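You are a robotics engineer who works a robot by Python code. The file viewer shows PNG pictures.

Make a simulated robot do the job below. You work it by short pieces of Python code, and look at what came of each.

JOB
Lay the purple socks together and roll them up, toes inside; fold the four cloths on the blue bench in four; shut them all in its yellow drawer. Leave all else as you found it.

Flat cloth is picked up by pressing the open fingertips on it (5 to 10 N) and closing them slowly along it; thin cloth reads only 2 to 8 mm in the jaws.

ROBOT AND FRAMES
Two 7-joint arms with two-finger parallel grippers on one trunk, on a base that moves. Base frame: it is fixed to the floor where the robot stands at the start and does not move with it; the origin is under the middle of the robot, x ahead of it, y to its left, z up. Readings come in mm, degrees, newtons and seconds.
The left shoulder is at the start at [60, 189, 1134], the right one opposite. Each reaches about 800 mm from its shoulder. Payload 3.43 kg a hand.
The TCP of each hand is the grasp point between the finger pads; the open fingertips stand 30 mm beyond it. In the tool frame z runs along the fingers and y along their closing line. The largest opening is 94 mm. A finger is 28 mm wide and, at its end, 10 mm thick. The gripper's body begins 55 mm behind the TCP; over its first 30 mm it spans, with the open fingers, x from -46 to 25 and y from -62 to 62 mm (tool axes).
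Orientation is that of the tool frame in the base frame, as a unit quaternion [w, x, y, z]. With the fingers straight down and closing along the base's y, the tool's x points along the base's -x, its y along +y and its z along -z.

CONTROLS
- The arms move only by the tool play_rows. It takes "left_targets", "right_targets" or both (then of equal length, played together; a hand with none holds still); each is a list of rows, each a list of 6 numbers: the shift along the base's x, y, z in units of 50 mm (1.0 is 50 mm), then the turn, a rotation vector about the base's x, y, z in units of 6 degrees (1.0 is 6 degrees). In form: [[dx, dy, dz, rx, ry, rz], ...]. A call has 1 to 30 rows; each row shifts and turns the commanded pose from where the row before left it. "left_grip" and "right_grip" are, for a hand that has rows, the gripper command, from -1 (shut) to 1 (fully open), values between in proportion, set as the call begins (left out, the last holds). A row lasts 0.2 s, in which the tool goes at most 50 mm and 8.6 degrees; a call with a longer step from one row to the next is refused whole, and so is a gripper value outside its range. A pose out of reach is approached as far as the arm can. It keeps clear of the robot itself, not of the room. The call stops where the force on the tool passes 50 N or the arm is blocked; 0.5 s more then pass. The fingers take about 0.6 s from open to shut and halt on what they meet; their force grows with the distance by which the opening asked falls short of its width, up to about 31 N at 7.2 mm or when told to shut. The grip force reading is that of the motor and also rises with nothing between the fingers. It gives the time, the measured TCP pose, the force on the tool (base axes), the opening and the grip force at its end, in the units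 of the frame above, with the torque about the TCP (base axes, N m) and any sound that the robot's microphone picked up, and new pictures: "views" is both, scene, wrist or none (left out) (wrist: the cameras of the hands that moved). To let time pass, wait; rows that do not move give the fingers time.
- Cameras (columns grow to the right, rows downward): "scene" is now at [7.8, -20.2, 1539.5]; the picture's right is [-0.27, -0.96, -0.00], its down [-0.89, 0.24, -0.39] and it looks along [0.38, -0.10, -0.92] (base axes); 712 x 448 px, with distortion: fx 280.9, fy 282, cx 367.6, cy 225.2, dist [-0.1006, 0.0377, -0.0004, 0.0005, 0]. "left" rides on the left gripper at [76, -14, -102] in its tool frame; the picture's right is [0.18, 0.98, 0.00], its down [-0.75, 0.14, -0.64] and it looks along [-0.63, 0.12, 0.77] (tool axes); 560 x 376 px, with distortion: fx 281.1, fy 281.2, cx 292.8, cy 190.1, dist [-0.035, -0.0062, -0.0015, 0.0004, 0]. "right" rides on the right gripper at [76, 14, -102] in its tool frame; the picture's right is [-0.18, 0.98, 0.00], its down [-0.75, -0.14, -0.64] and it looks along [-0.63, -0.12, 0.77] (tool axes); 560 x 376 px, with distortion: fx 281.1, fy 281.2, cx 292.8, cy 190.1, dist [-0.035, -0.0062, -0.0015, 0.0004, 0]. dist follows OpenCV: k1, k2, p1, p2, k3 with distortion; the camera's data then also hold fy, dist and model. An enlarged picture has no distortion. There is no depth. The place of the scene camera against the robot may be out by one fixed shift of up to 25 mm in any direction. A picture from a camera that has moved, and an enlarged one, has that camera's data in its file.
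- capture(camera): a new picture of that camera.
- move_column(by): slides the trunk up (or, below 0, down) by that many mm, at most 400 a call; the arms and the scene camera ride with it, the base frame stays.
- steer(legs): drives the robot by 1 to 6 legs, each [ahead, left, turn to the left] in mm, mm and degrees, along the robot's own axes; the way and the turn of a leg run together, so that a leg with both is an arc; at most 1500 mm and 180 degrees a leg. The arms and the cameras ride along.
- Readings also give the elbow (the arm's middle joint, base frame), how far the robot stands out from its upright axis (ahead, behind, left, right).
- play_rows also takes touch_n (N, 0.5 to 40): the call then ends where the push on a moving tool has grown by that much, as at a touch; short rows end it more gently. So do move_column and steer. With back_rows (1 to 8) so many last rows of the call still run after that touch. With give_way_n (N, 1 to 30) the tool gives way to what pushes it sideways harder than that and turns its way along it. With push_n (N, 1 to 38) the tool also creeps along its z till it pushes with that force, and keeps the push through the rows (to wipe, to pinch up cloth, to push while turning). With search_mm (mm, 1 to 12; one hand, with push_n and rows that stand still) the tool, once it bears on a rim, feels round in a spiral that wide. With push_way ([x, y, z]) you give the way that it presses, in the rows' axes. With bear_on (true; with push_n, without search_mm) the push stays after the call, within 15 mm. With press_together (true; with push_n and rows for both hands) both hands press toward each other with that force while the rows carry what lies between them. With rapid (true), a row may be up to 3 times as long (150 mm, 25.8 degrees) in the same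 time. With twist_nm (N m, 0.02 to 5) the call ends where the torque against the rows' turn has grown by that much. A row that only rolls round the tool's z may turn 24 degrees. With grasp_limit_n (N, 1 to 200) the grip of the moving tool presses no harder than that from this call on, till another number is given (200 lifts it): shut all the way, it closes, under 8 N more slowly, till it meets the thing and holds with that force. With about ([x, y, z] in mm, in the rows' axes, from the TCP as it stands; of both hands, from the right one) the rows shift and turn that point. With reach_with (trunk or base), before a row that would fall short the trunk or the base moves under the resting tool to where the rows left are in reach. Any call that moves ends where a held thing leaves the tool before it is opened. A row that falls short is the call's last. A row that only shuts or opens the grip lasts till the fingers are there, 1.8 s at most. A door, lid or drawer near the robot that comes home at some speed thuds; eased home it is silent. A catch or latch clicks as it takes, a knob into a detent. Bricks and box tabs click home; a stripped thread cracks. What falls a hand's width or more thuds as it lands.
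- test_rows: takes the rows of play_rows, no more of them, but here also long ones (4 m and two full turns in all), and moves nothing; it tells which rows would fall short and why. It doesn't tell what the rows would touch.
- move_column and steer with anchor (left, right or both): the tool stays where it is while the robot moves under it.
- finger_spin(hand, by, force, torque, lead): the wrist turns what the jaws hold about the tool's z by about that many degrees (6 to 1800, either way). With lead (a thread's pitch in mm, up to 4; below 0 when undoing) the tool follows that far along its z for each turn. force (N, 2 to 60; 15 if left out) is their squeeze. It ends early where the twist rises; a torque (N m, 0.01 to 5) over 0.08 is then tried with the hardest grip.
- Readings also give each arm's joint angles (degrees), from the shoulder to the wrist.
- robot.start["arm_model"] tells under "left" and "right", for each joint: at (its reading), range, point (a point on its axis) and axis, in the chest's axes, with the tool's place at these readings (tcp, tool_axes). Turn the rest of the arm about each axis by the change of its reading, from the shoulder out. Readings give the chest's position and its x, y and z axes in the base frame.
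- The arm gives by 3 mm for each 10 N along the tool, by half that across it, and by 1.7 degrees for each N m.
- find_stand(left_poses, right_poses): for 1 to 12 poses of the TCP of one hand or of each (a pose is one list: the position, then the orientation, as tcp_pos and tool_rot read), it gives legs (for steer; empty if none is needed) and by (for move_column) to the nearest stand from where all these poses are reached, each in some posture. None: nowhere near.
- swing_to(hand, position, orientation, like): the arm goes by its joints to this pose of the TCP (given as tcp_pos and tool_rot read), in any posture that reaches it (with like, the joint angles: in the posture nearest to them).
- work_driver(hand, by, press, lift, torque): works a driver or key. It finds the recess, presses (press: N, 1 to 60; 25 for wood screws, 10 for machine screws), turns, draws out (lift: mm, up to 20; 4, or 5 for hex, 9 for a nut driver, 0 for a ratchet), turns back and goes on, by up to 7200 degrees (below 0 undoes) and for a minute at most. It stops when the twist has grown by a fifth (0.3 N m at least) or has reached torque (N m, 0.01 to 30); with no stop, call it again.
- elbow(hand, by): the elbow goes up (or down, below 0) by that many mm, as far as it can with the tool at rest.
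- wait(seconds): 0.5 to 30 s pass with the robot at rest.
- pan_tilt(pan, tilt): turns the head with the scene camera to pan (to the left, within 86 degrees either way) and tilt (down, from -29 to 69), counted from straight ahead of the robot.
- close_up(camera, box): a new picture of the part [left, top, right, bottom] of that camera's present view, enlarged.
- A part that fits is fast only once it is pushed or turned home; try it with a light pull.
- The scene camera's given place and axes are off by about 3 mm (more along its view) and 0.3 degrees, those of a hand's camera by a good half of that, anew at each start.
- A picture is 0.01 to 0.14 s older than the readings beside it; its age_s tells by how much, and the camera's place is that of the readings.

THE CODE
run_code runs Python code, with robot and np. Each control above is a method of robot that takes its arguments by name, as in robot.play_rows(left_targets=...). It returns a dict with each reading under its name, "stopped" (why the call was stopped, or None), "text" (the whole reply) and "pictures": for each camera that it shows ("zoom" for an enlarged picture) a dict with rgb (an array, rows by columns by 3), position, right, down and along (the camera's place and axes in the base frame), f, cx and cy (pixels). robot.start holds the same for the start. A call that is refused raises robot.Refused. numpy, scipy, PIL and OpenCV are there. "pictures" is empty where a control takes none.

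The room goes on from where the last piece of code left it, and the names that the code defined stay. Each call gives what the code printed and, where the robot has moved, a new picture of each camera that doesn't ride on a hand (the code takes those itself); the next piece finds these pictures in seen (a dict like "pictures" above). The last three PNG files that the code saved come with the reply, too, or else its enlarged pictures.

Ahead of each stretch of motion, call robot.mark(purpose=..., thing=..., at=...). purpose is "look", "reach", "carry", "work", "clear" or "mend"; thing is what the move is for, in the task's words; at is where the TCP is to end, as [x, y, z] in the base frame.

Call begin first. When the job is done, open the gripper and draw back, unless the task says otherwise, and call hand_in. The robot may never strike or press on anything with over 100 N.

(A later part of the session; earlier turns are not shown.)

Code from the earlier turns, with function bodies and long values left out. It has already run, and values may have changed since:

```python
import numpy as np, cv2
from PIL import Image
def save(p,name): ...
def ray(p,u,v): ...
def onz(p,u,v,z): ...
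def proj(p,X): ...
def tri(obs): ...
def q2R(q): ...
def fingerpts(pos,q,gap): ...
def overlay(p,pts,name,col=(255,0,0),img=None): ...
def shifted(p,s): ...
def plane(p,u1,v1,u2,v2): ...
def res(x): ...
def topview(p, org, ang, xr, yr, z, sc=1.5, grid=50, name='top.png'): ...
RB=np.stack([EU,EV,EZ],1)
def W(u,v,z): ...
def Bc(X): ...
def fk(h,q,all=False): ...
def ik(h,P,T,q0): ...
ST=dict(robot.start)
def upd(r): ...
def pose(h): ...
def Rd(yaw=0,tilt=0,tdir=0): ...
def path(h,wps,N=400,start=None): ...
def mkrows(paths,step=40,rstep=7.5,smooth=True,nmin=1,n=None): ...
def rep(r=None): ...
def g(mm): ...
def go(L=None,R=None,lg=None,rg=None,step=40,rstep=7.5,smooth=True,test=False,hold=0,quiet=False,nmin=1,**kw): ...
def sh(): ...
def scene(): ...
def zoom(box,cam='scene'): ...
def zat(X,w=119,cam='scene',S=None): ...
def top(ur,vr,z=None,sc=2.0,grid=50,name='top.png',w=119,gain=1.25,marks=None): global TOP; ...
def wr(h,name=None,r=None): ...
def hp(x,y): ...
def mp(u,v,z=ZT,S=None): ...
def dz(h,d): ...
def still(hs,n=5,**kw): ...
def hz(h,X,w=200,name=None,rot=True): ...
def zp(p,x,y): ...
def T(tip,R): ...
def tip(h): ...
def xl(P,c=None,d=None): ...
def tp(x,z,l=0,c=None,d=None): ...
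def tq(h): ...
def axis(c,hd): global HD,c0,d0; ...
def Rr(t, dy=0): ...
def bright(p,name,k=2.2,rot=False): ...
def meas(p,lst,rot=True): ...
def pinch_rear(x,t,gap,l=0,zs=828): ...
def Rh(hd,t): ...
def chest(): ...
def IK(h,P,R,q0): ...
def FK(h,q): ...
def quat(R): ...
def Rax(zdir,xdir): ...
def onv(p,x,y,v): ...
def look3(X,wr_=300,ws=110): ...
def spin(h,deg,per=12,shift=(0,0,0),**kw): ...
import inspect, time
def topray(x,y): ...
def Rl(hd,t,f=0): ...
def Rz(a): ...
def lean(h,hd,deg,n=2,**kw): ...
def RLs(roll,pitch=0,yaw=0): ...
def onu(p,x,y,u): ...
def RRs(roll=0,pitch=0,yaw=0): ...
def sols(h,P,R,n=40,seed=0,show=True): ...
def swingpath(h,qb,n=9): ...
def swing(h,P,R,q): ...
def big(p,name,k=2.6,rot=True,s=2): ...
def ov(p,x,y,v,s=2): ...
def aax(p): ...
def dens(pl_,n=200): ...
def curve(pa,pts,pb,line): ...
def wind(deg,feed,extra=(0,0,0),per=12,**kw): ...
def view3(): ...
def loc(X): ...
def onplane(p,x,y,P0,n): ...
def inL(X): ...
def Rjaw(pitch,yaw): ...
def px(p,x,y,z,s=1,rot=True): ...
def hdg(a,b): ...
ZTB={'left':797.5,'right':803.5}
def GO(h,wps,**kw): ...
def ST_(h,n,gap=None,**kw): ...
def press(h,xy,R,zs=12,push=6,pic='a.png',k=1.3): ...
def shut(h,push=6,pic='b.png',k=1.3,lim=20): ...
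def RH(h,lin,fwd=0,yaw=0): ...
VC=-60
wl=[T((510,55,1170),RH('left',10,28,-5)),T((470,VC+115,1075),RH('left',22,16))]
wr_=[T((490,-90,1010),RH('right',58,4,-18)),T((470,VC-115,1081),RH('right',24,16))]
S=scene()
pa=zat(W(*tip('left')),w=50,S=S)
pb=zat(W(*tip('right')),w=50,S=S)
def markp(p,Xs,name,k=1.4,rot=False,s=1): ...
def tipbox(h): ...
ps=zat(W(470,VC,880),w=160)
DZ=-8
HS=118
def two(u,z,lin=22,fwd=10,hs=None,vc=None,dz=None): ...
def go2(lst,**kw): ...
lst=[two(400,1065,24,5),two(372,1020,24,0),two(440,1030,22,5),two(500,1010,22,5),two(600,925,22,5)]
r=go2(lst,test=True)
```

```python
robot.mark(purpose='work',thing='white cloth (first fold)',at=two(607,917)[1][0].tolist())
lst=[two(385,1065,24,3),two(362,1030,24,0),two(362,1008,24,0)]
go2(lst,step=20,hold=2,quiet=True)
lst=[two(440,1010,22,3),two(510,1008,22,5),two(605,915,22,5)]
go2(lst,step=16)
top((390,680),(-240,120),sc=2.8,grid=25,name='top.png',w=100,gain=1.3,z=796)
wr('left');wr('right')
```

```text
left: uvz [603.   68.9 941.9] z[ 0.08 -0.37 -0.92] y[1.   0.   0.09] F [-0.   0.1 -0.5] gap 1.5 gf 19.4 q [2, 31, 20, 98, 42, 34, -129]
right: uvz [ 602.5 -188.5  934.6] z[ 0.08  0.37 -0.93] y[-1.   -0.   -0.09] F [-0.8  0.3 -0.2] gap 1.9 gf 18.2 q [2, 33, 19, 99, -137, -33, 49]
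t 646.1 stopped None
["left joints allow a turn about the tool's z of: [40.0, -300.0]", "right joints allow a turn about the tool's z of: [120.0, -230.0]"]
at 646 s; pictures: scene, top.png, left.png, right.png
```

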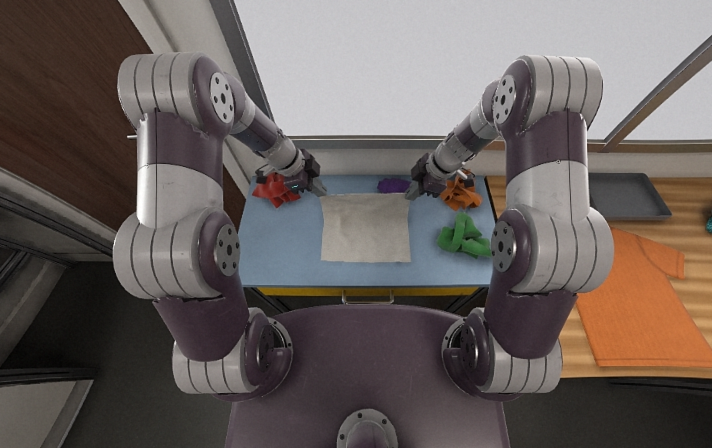

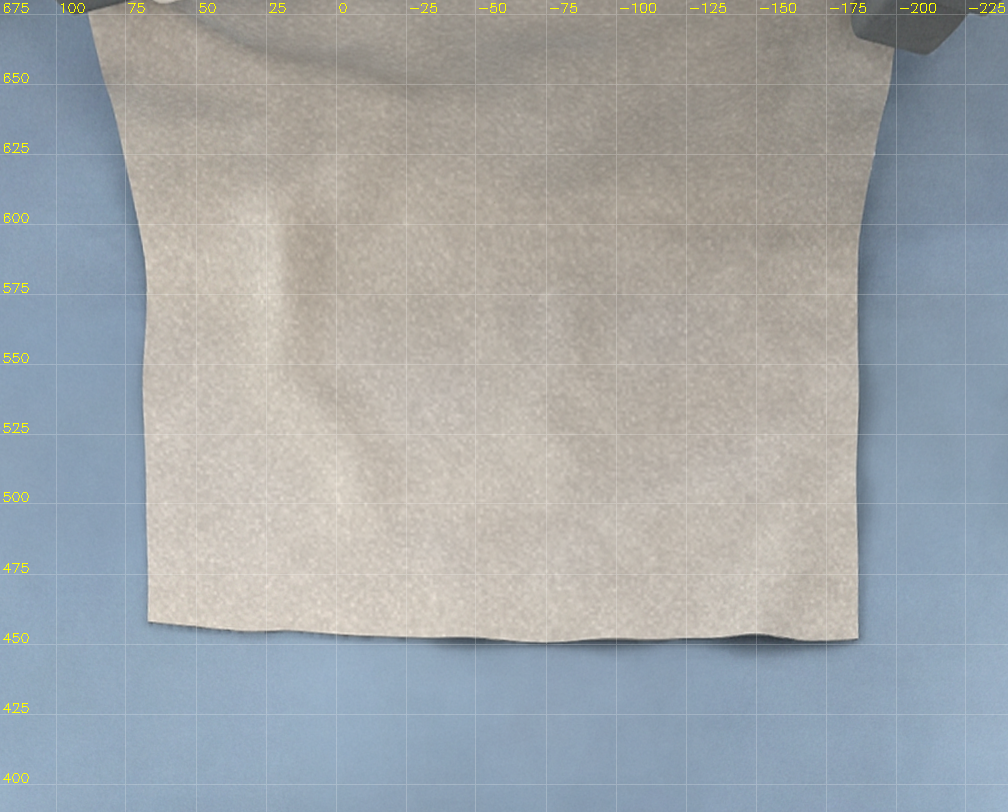

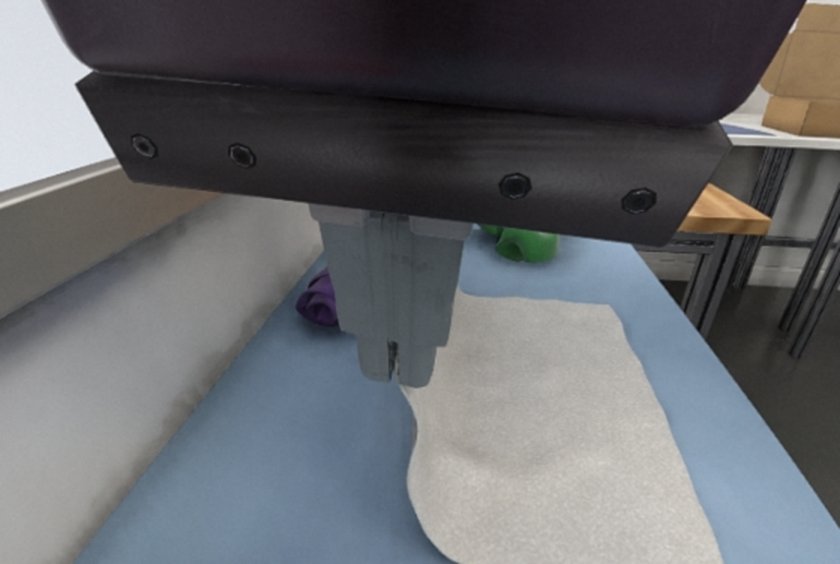

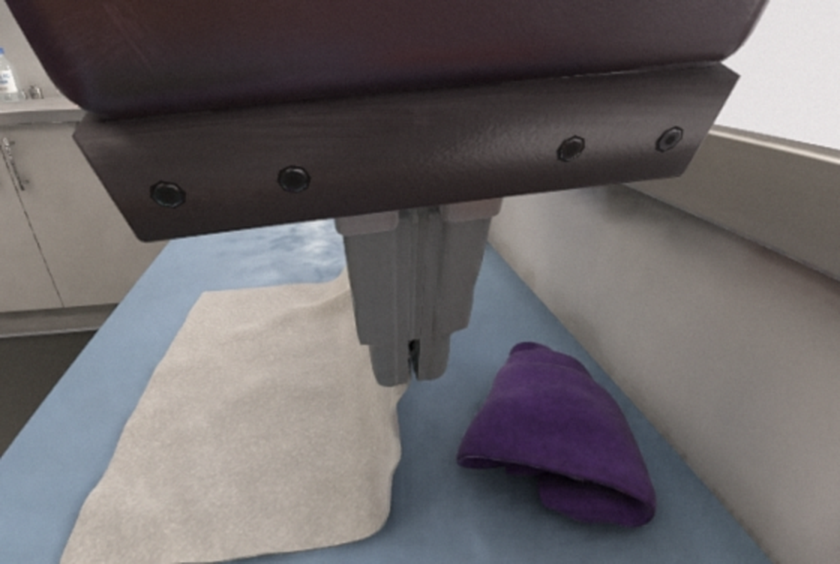

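```python
def pair(uL,vL,uR,vR,h,lin=22,fwd=10,dh=0):
    return T((uL,vL,ZTB['left']+h),RH('left',lin,fwd)),T((uR,vR,ZTB['right']+h+dh),RH('right',lin,fwd))
lst=[pair(545,59,545,-176,98,22,10,-10),pair(497,60,498,-175,55,20,17,-5),pair(474,60,476,-174,14,18,20)]
r=go2(lst,test=True)
if 'every row' in r['text']:
    go2(lst,step=14)
    top((390,680),(-240,120),sc=2.8,grid=25,name='top.png',w=100,gain=1.3,z=797)
    big(zat(W(*tip('left')),w=240,cam='left'),'left.png',1.3,True,1);big(zat(W(*tip('right')),w=240,cam='right'),'right.png',1.5,True,1)
```

```text
5 left hand would fall short: row 4, 5 (row 4: joint 2, 7 at its end (1 is at the shoulder); short by 4.0 mm and 1.0 degrees; another posture of the arm reaches the last pose; with reach_with the robot looks for a place from which the rows are in reach)
at 646 s; pictures: scene
```

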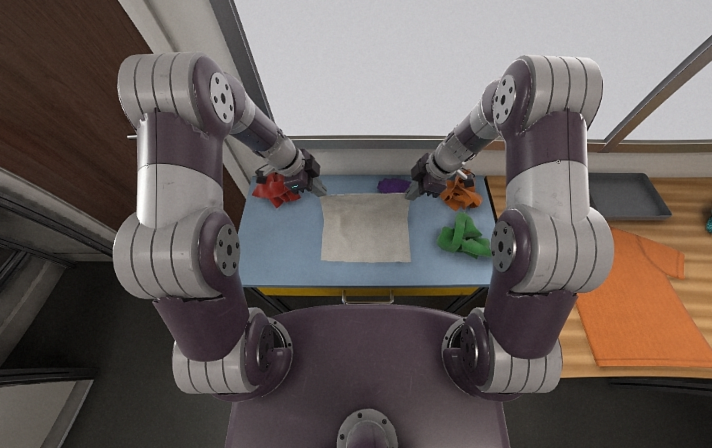

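```python
import inspect
rep()
```

```text
left: uvz [603.   68.9 941.9] z[ 0.08 -0.37 -0.92] y[1.   0.   0.09] F [-0.   0.1 -0.5] gap 1.5 gf 19.4 q [2, 31, 20, 98, 42, 34, -129]
right: uvz [ 602.5 -188.5  934.6] z[ 0.08  0.37 -0.93] y[-1.   -0.   -0.09] F [-0.8  0.3 -0.2] gap 1.9 gf 18.2 q [2, 33, 19, 99, -137, -33, 49]
t 646.1 stopped None
at 646 s; pictures: none, as the robot has not moved
```

```python
def pr(uL,vL,uR,vR,h,linL,fwdL,linR,fwdR,dh=0,yL=0,yR=0):
    return T((uL,vL,ZTB['left']+h),RH('left',linL,fwdL,yL)),T((uR,vR,ZTB['right']+h+dh),RH('right',linR,fwdR,yR))
for lin,fw in [(18,10),(12,10),(12,20),(18,0),(10,0),(18,-10)]:
    print(lin,fw)
    s=sols('left',*T((474,60,ZTB['left']+14),RH('left',lin,fw))) if False else None
    go2([pr(545,59,545,-176,98,20,5,22,10,-10),pr(497,60,498,-175,55,lin,fw,20,17,-5),pr(474,60,476,-174,14,lin,fw,18,20)],test=True)
top((380,790),(-460,330),sc=1.4)
big(scene(),'s.png',1.6)
```

```text
18 10
5 every row is in reach
12 10
5 every row is in reach
12 20
6 left hand would fall short: row 5, 6 (row 5: joint 2, 7 at its end (1 is at the shoulder); short by 11.0 mm and 2.0 degrees; another posture of the arm reaches the last pose; with reach_with the robot looks for a place from which the rows are in reach)
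18 0
5 every row is in reach
10 0
5 every row is in reach
18 -10
5 every row is in reach
at 646 s; pictures: scene, top.png, s.png
```

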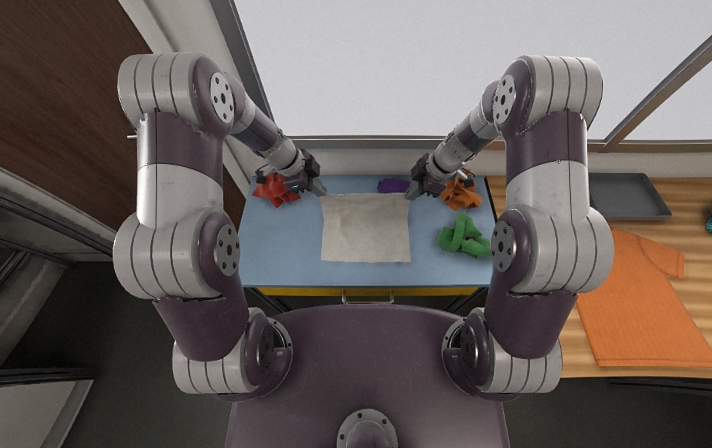

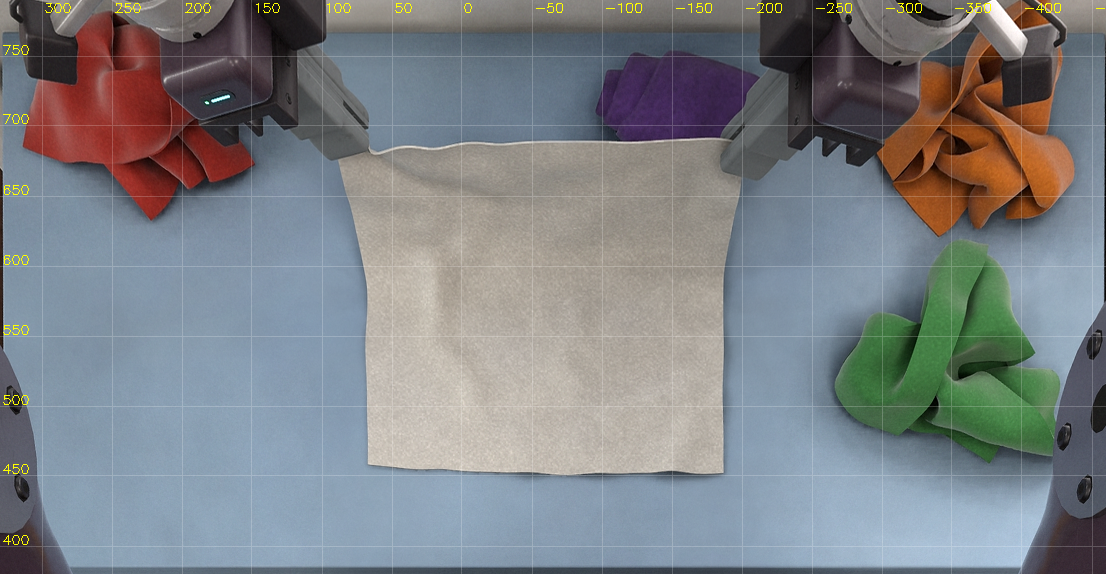

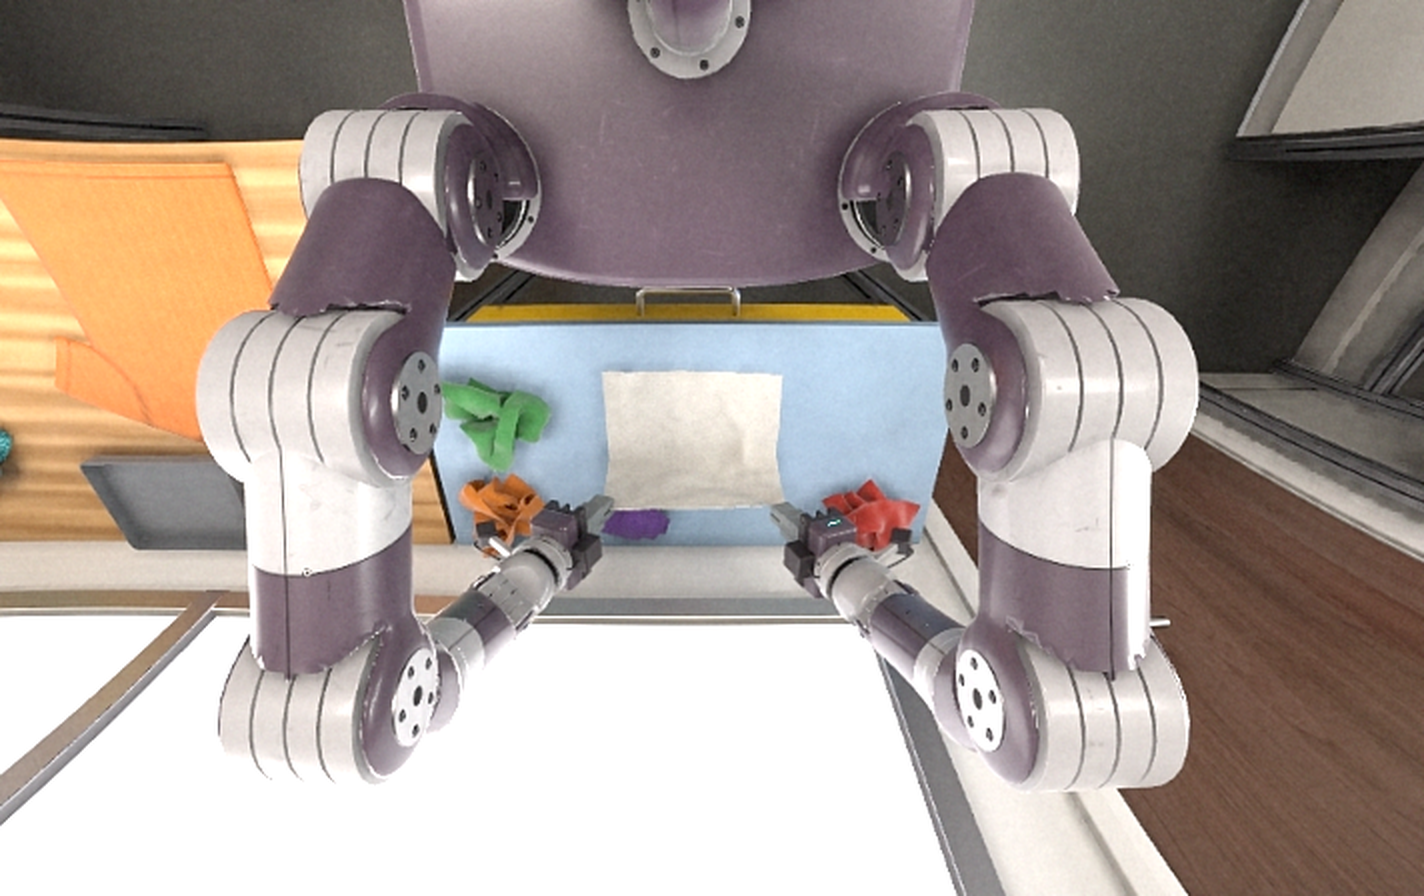

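```python
robot.mark(purpose="work",thing="white cloth (first fold)",at=W(474,60,ZTB['left']+40).tolist())
go2([pr(545,59,545,-176,98,20,7,22,10,-10),pr(497,60,498,-175,55,18,10,20,17,-5),pr(474,60,476,-174,14,18,10,18,20)],step=25)
top((380,700),(-280,160),sc=2.4)
for h in('left','right'): bright(zat(W(*tip(h)),w=300,cam=h),h+'.png',1.0,True)
```

```text
left: uvz [468.8  69.3 840.3] z[ 0.16 -0.31 -0.94] y[ 0.99 -0.    0.17] F [-0.4 -0.1 -0.1] gap 1.5 gf 19.0 q [1, -2, 81, 90, 83, 19, -174]
right: uvz [ 466.3 -183.4  843.6] z[ 0.32  0.32 -0.89] y[-0.94 -0.   -0.34] F [-0.6  0.8 -0.1] gap 1.9 gf 18.8 q [0, -6, 83, 96, -54, -23, -38]
t 648.3 stopped None
["left joints allow a turn about the tool's z of: [10.0, -360.0]", "right joints allow a turn about the tool's z of: [240.0, -150.0]"]
at 648 s; pictures: scene, top.png, left.png, right.png
```

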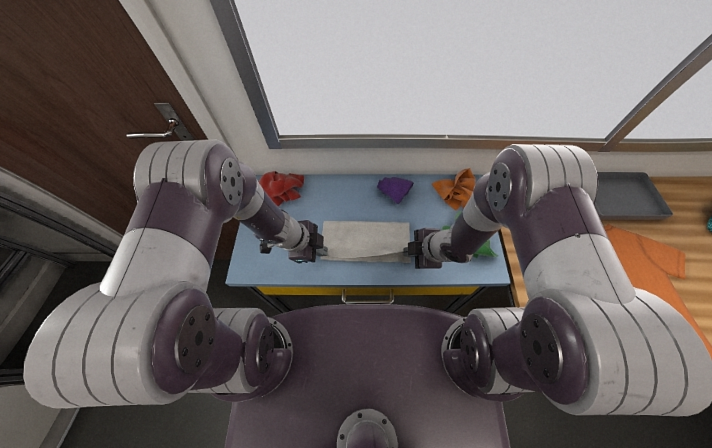

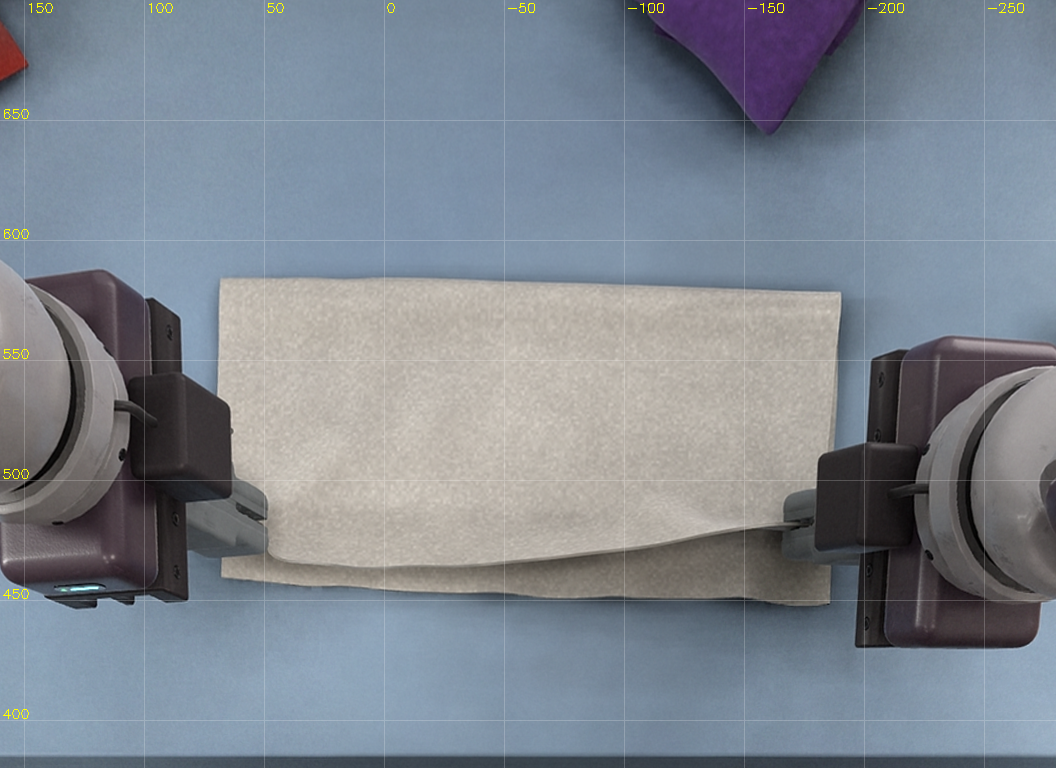

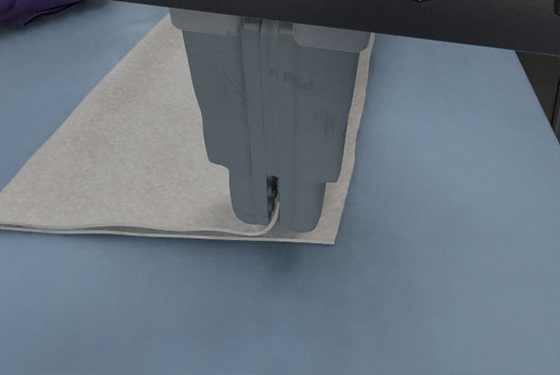

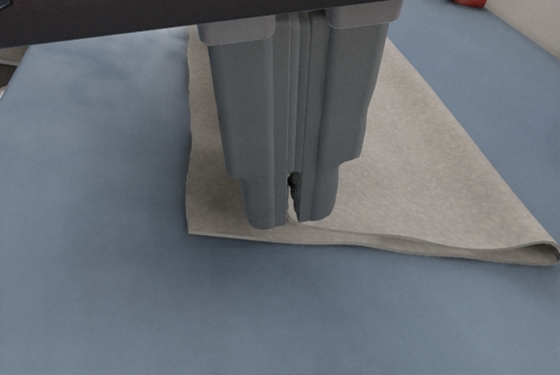

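```python
robot.mark(purpose="clear",thing="white cloth",at=W(475,75,ZTB['left']+110).tolist())
still(['left','right'],2,lg=30,rg=34,quiet=True)
Lw=[T((466,62,ZTB['left']+28),RH('left',17,7,4)),T((475,70,ZTB['left']+90),RH('left',10,3,35))]
Rw=[T((462,-178,ZTB['right']+26),RH('right',18,18)),T((468,-215,ZTB['right']+100),RH('right',15,8))]
go(L=Lw,R=Rw,step=30)
top((400,680),(-460,140),sc=2.2)
```

```text
left: uvz [471.1  73.6 916.9] z[ 0.14 -0.11 -0.98] y[0.82 0.57 0.05] F [-0.2  0.  -0.1] gap 29.6 gf 0.1 q [-7, 12, 34, 124, 75, 6, -123]
right: uvz [ 463.9 -223.6  932.6] z[ 0.13  0.26 -0.96] y[-0.99 -0.01 -0.14] F [-0.1 -0.3  0.2] gap 33.8 gf 0.0 q [6, 16, 24, 131, -100, -16, 3]
t 651.7 stopped None
["left joints allow a turn about the tool's z of: [110.0, -360.0]", "right joints allow a turn about the tool's z of: [180.0, -220.0]"]
at 652 s; pictures: scene, top.png
```

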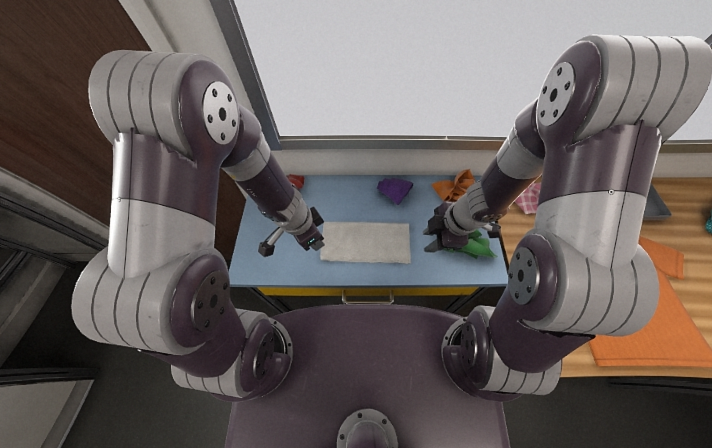

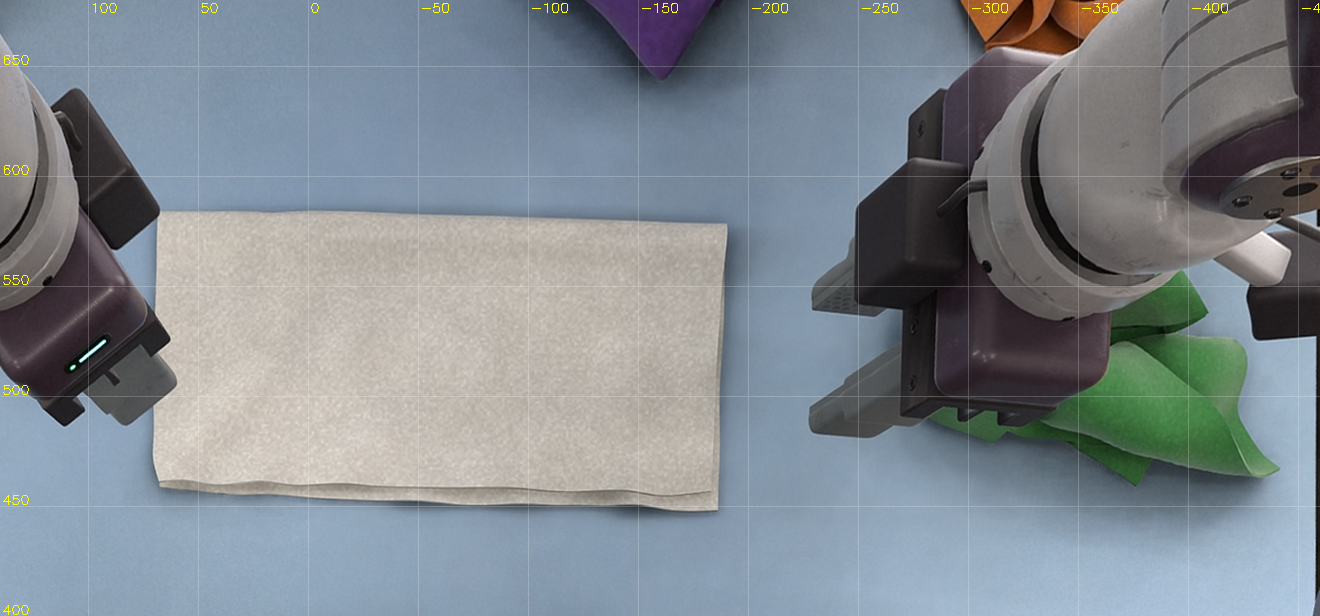

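```python
robot.mark(purpose="reach",thing="white cloth (middle of the strip)",at=W(517,-59.5,ZTB['left']+30).tolist())
Rm=Rh(269,0)
r=GO('left',[T((500,-10,ZTB['left']+80),Rh(250,0)),T((517,-59.5,ZTB['left']+35),Rm)],gap=54,test=True)
if 'every row' in r['text']:
    GO('left',[T((500,-10,ZTB['left']+80),Rh(250,0)),T((517,-59.5,ZTB['left']+35),Rm)],gap=54)
    p=wr('left'); 
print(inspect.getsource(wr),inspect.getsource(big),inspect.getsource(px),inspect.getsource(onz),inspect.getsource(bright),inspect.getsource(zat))
```

```text
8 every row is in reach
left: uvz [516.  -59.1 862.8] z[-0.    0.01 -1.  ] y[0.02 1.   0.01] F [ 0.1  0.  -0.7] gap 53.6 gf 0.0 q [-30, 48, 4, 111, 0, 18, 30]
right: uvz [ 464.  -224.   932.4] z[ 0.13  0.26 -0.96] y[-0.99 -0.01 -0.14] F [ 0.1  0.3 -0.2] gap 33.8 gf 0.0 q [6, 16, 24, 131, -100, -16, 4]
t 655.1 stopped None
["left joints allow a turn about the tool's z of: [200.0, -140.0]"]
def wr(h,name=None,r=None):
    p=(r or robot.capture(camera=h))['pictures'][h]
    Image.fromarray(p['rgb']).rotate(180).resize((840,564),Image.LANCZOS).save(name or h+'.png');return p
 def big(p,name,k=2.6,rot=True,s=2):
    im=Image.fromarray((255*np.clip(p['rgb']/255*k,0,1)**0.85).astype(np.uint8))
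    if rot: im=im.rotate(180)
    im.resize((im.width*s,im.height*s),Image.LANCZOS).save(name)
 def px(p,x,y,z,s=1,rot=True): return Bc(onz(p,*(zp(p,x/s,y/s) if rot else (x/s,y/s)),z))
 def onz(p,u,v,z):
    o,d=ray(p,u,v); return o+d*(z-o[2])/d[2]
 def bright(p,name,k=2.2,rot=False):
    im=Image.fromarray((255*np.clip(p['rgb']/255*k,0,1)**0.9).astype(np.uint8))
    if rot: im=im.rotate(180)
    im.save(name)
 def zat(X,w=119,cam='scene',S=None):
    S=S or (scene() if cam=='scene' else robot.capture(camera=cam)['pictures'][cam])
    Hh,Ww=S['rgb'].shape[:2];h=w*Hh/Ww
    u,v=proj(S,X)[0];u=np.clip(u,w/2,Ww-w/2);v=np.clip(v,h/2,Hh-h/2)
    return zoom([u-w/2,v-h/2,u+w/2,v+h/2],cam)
at 655 s; pictures: scene, left.png
```

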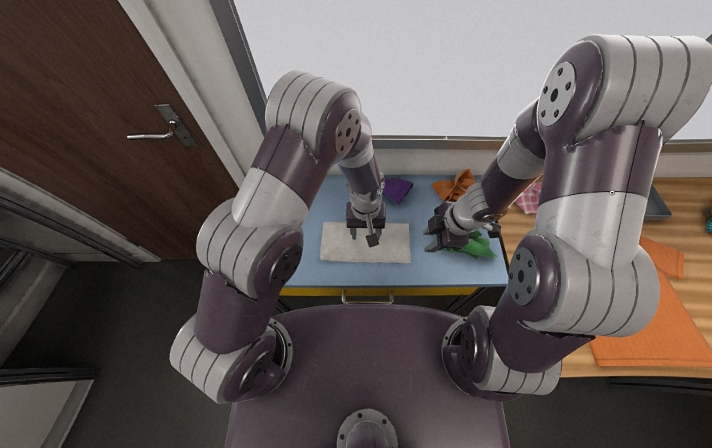

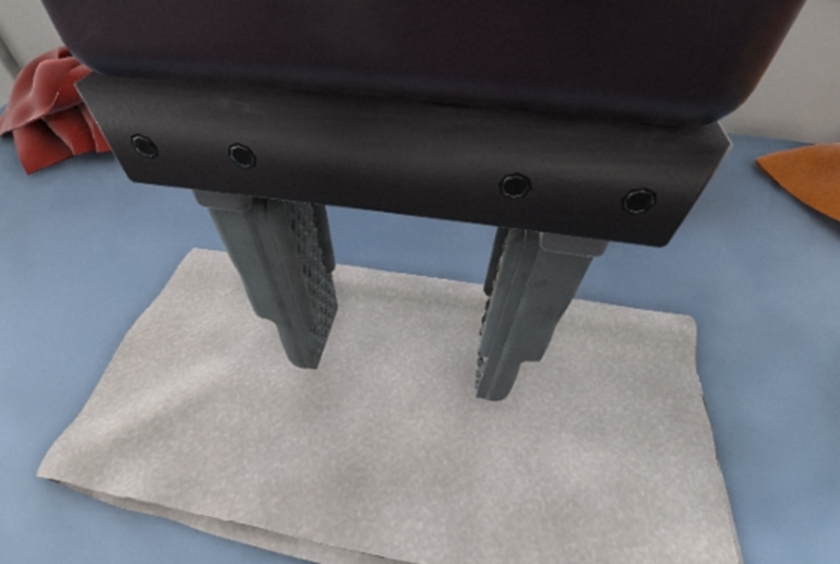

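```python
for nm,(x,y,z) in dict(farL=(191,249,803),nearL=(37,476,803),nearLb=(52,480,799),farR=(695,318,803),midR=(722,480,800),lowR=(742,560,799)).items():
    print(nm,px(p,x,y,z,s=1.5).round(1))
print(tip('left'))
def wtop(h,ur,vr,z,sc=3,name='wt.png',grid=25,gain=1.2,p=None,marks=()):
    "top view made from a hand camera's picture"
    p=p or robot.capture(camera=h)['pictures'][h]
    us=np.arange(ur[1],ur[0],-1/sc);vs=np.arange(vr[1],vr[0],-1/sc)
    U,V=np.meshgrid(us,vs,indexing='ij')
    X=(np.stack([U,V,np.full_like(U,z)],-1).reshape(-1,3))@RB.T
    m=proj(p,X).reshape(U.shape+(2,)).astype(np.float32)
    im=np.clip(cv2.remap(p['rgb'],m[...,0],m[...,1],cv2.INTER_CUBIC)*gain,0,255).astype(np.uint8)
    gg=im.copy()
    ul=np.arange(np.ceil(ur[0]/grid)*grid,ur[1],grid);vl=np.arange(np.ceil(vr[0]/grid)*grid,vr[1],grid)
    for u in ul: r=int((ur[1]-u)*sc);cv2.line(gg,(0,r),(gg.shape[1],r),(255,255,255),1)
    for v in vl: cc=int((vr[1]-v)*sc);cv2.line(gg,(cc,0),(cc,gg.shape[0]),(255,255,255),1)
    im=cv2.addWeighted(im,0.75,gg,0.25,0)
    for u in ul: cv2.putText(im,str(int(u)),(2,int((ur[1]-u)*sc)-2),0,0.45,(255,255,0),1)
    for v in vl: cv2.putText(im,str(int(v)),(int((vr[1]-v)*sc)+2,12),0,0.45,(255,255,0),1)
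    for mk in marks: cv2.circle(im,(int((vr[1]-mk[1])*sc),int((ur[1]-mk[0])*sc)),4,(255,0,0),-1)
    Image.fromarray(im).save(name);return p
wtop('left',(430,610),(-220,100),801,sc=3.5,marks=[tip('left')]);
```

```text
farL [573.   63.4 803. ]
nearL [455.7  67.1 803. ]
nearLb [456.   63.6 799. ]
farR [ 569.9 -190.4  803. ]
midR [ 497.5 -183.7  800. ]
lowR [ 471.6 -184.3  799. ]
[515.85994434 -58.96355243 832.80078025]
at 655 s; pictures: wt.png
```

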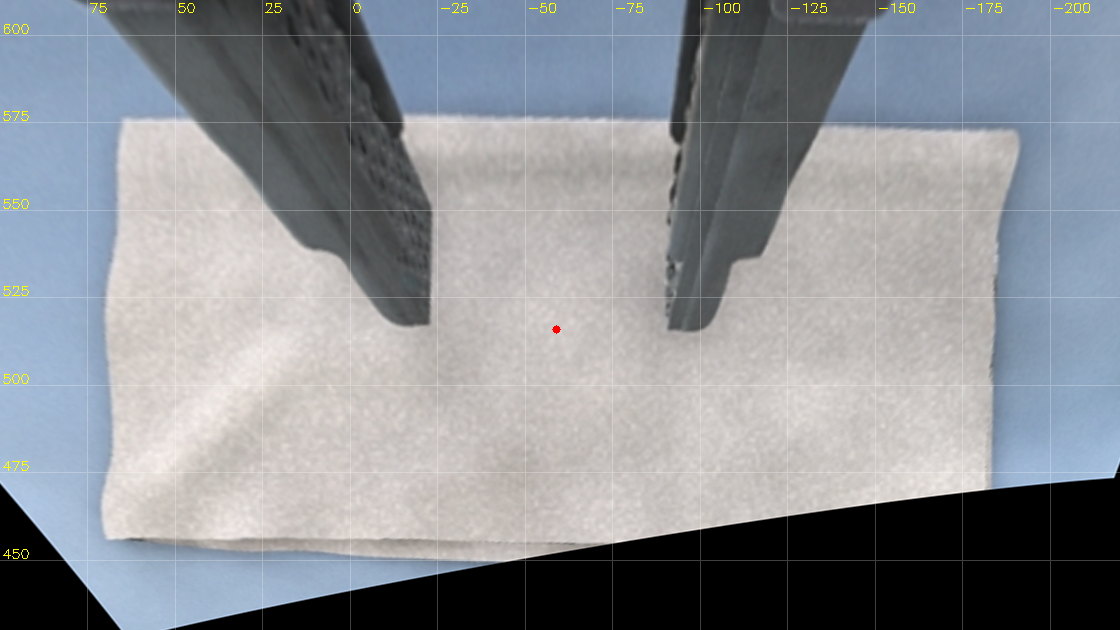

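```python
tq('left')
press('left',(514,-59),Rm,push=7)
```

```text
left tool F [-0.1  0.   0.7] T [ 0.009 -0.004  0.   ] load at y None
left tool F [ 0.6 -0.7 -7.9] T [-0.069  0.07  -0.01 ] load at y 8.7
tip [514.6 -59.1 799.1]
at 658 s; pictures: scene, a.png
```

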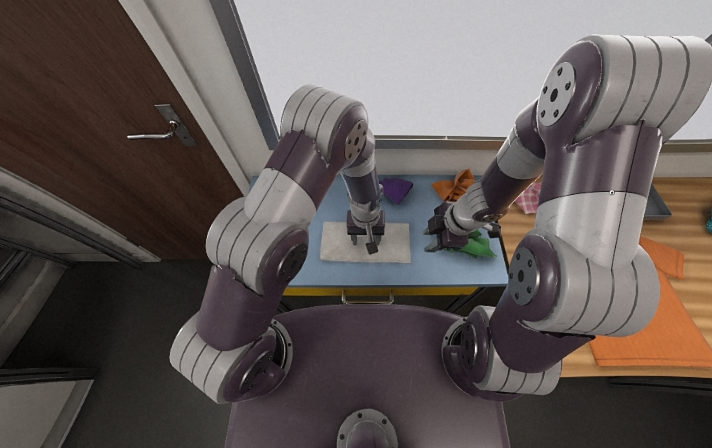

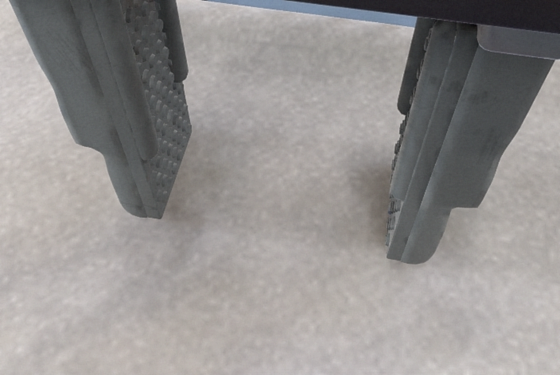

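```python
shut('left',push=7)
wtop('left',(430,610),(-220,100),801,sc=3.5,marks=[tip('left')]);
top((400,680),(-260,140),sc=2.6);
```

```text
gap 10.3 17.3
left tool F [ 0.4 -0.3 -6.1] T [ 0.002 -0.022 -0.   ] load at y -0.3
at 661 s; pictures: scene, b.png, wt.png, top.png
```

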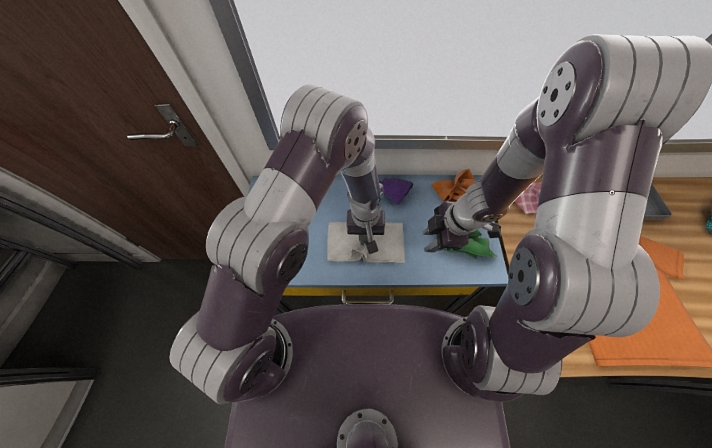

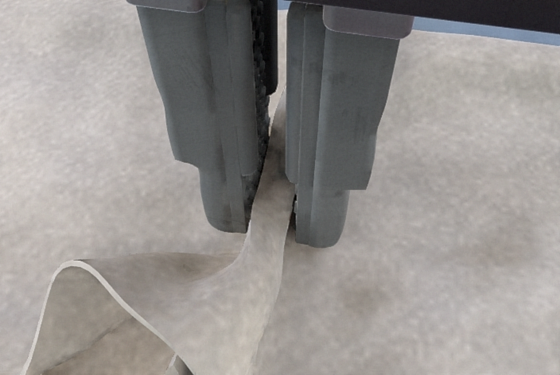

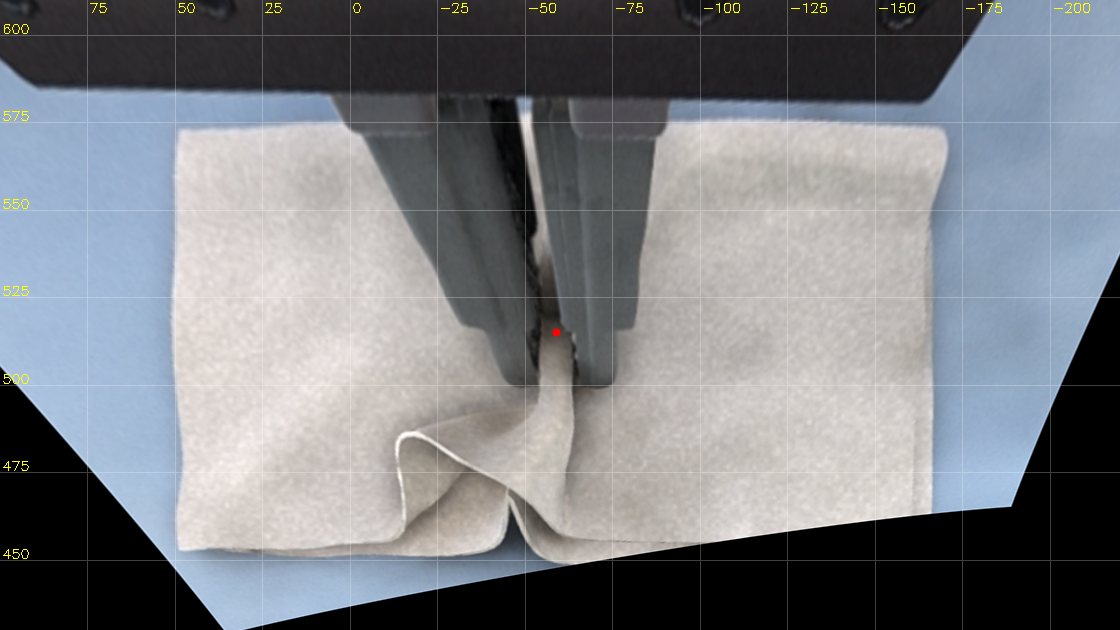

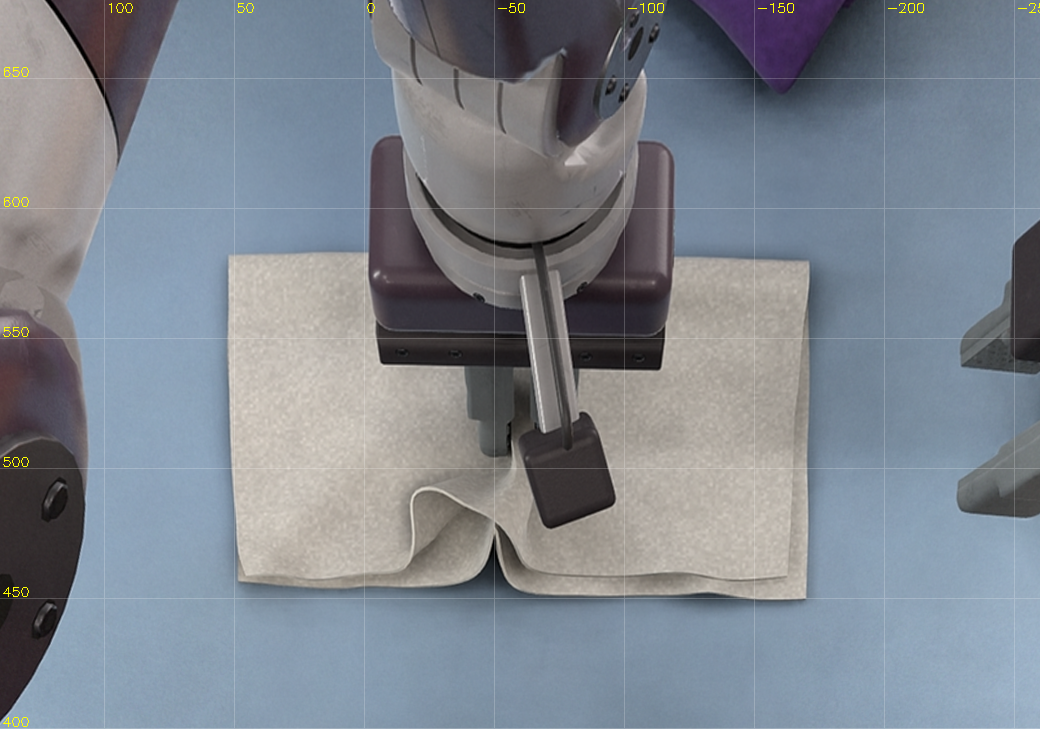

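```python
robot.mark(purpose="work",thing="white cloth (second fold)",at=W(515,60,ZTB['left']+165).tolist())
z0=ZTB['left']
GO('left',[T((514,-59,z0+60),Rm),T((514,-50,z0+125),Rh(269,-5)),T((514,50,z0+140),Rh(270,-20))],step=25)
p=wr('left'); bright(zat(W(514,50,z0+80),w=150),'a.png',1.3)
wr('right');
```

```text
left: uvz [513.2  59.9 963.7] z[ 0.01 -0.35 -0.94] y[ 0.    0.94 -0.35] F [-0.3  0.1 -0.8] gap 10.1 gf 17.8 q [0, 24, 10, 123, 44, 30, -40]
right: uvz [ 464.  -223.8  932.5] z[ 0.13  0.26 -0.96] y[-0.99 -0.01 -0.14] F [-0.3  0.5  0. ] gap 33.8 gf 0.1 q [6, 16, 24, 131, -100, -16, 4]
t 663.6 stopped None
["left joints allow a turn about the tool's z of: [140.0, -210.0]"]
at 665 s; pictures: scene, left.png, a.png, right.png
```

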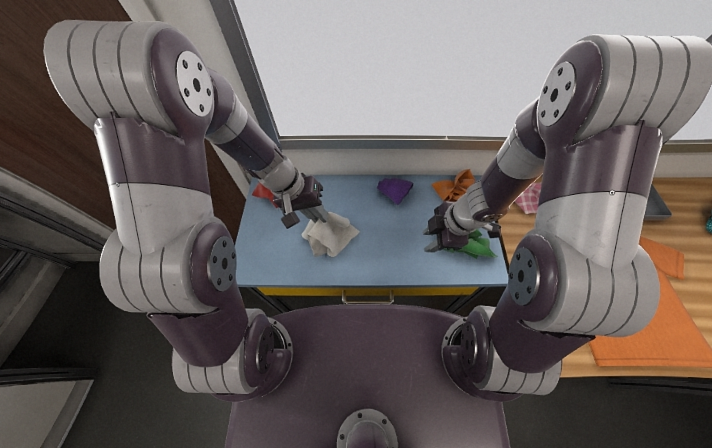

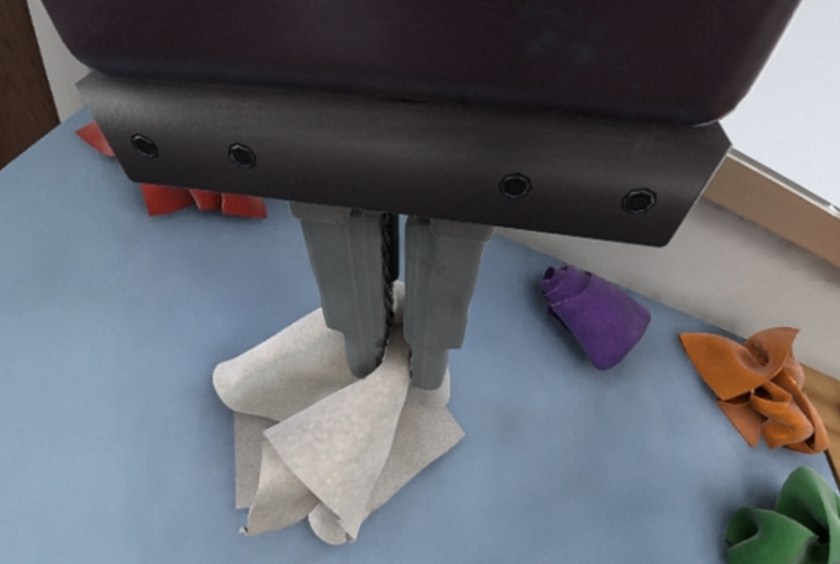

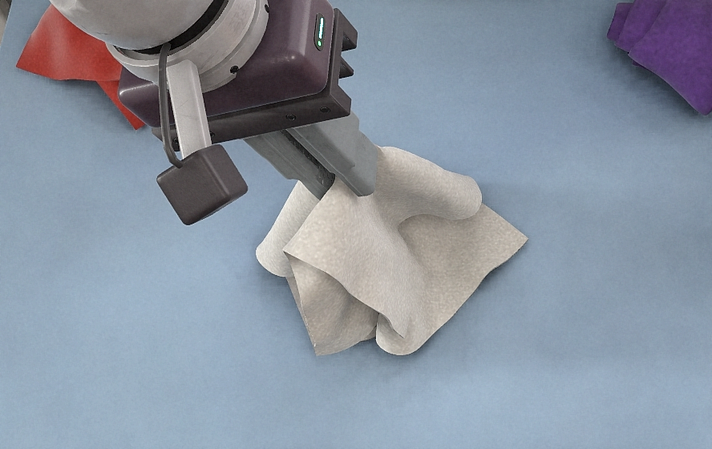

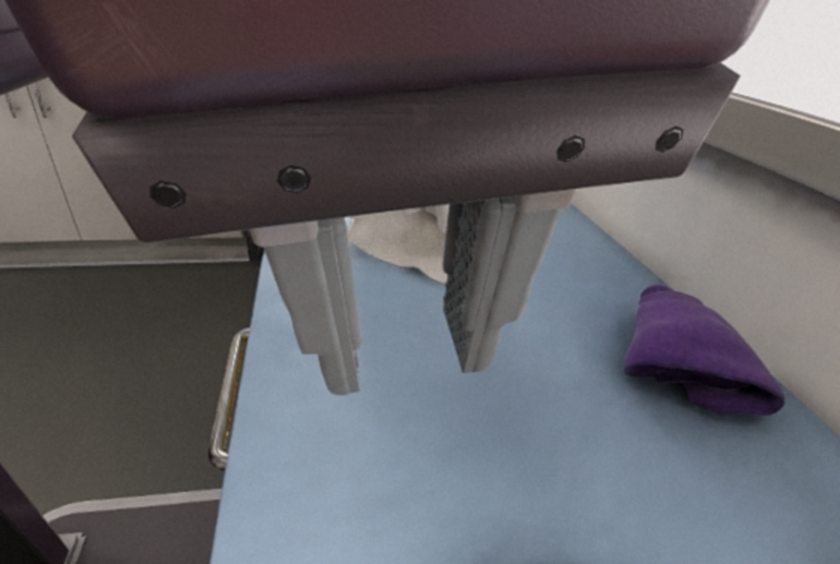

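```python
big(zat(W(514,45,z0+80),w=90),'a.png',1.3,False,2)
big(zat(W(514,45,z0+70),w=260,cam='left'),'b.png',1.3,True,2)
big(zat(W(514,45,z0+60),w=140,cam='right'),'c.png',1.4,True,2)
```

```text
at 665 s; pictures: a.png, b.png, c.png
```

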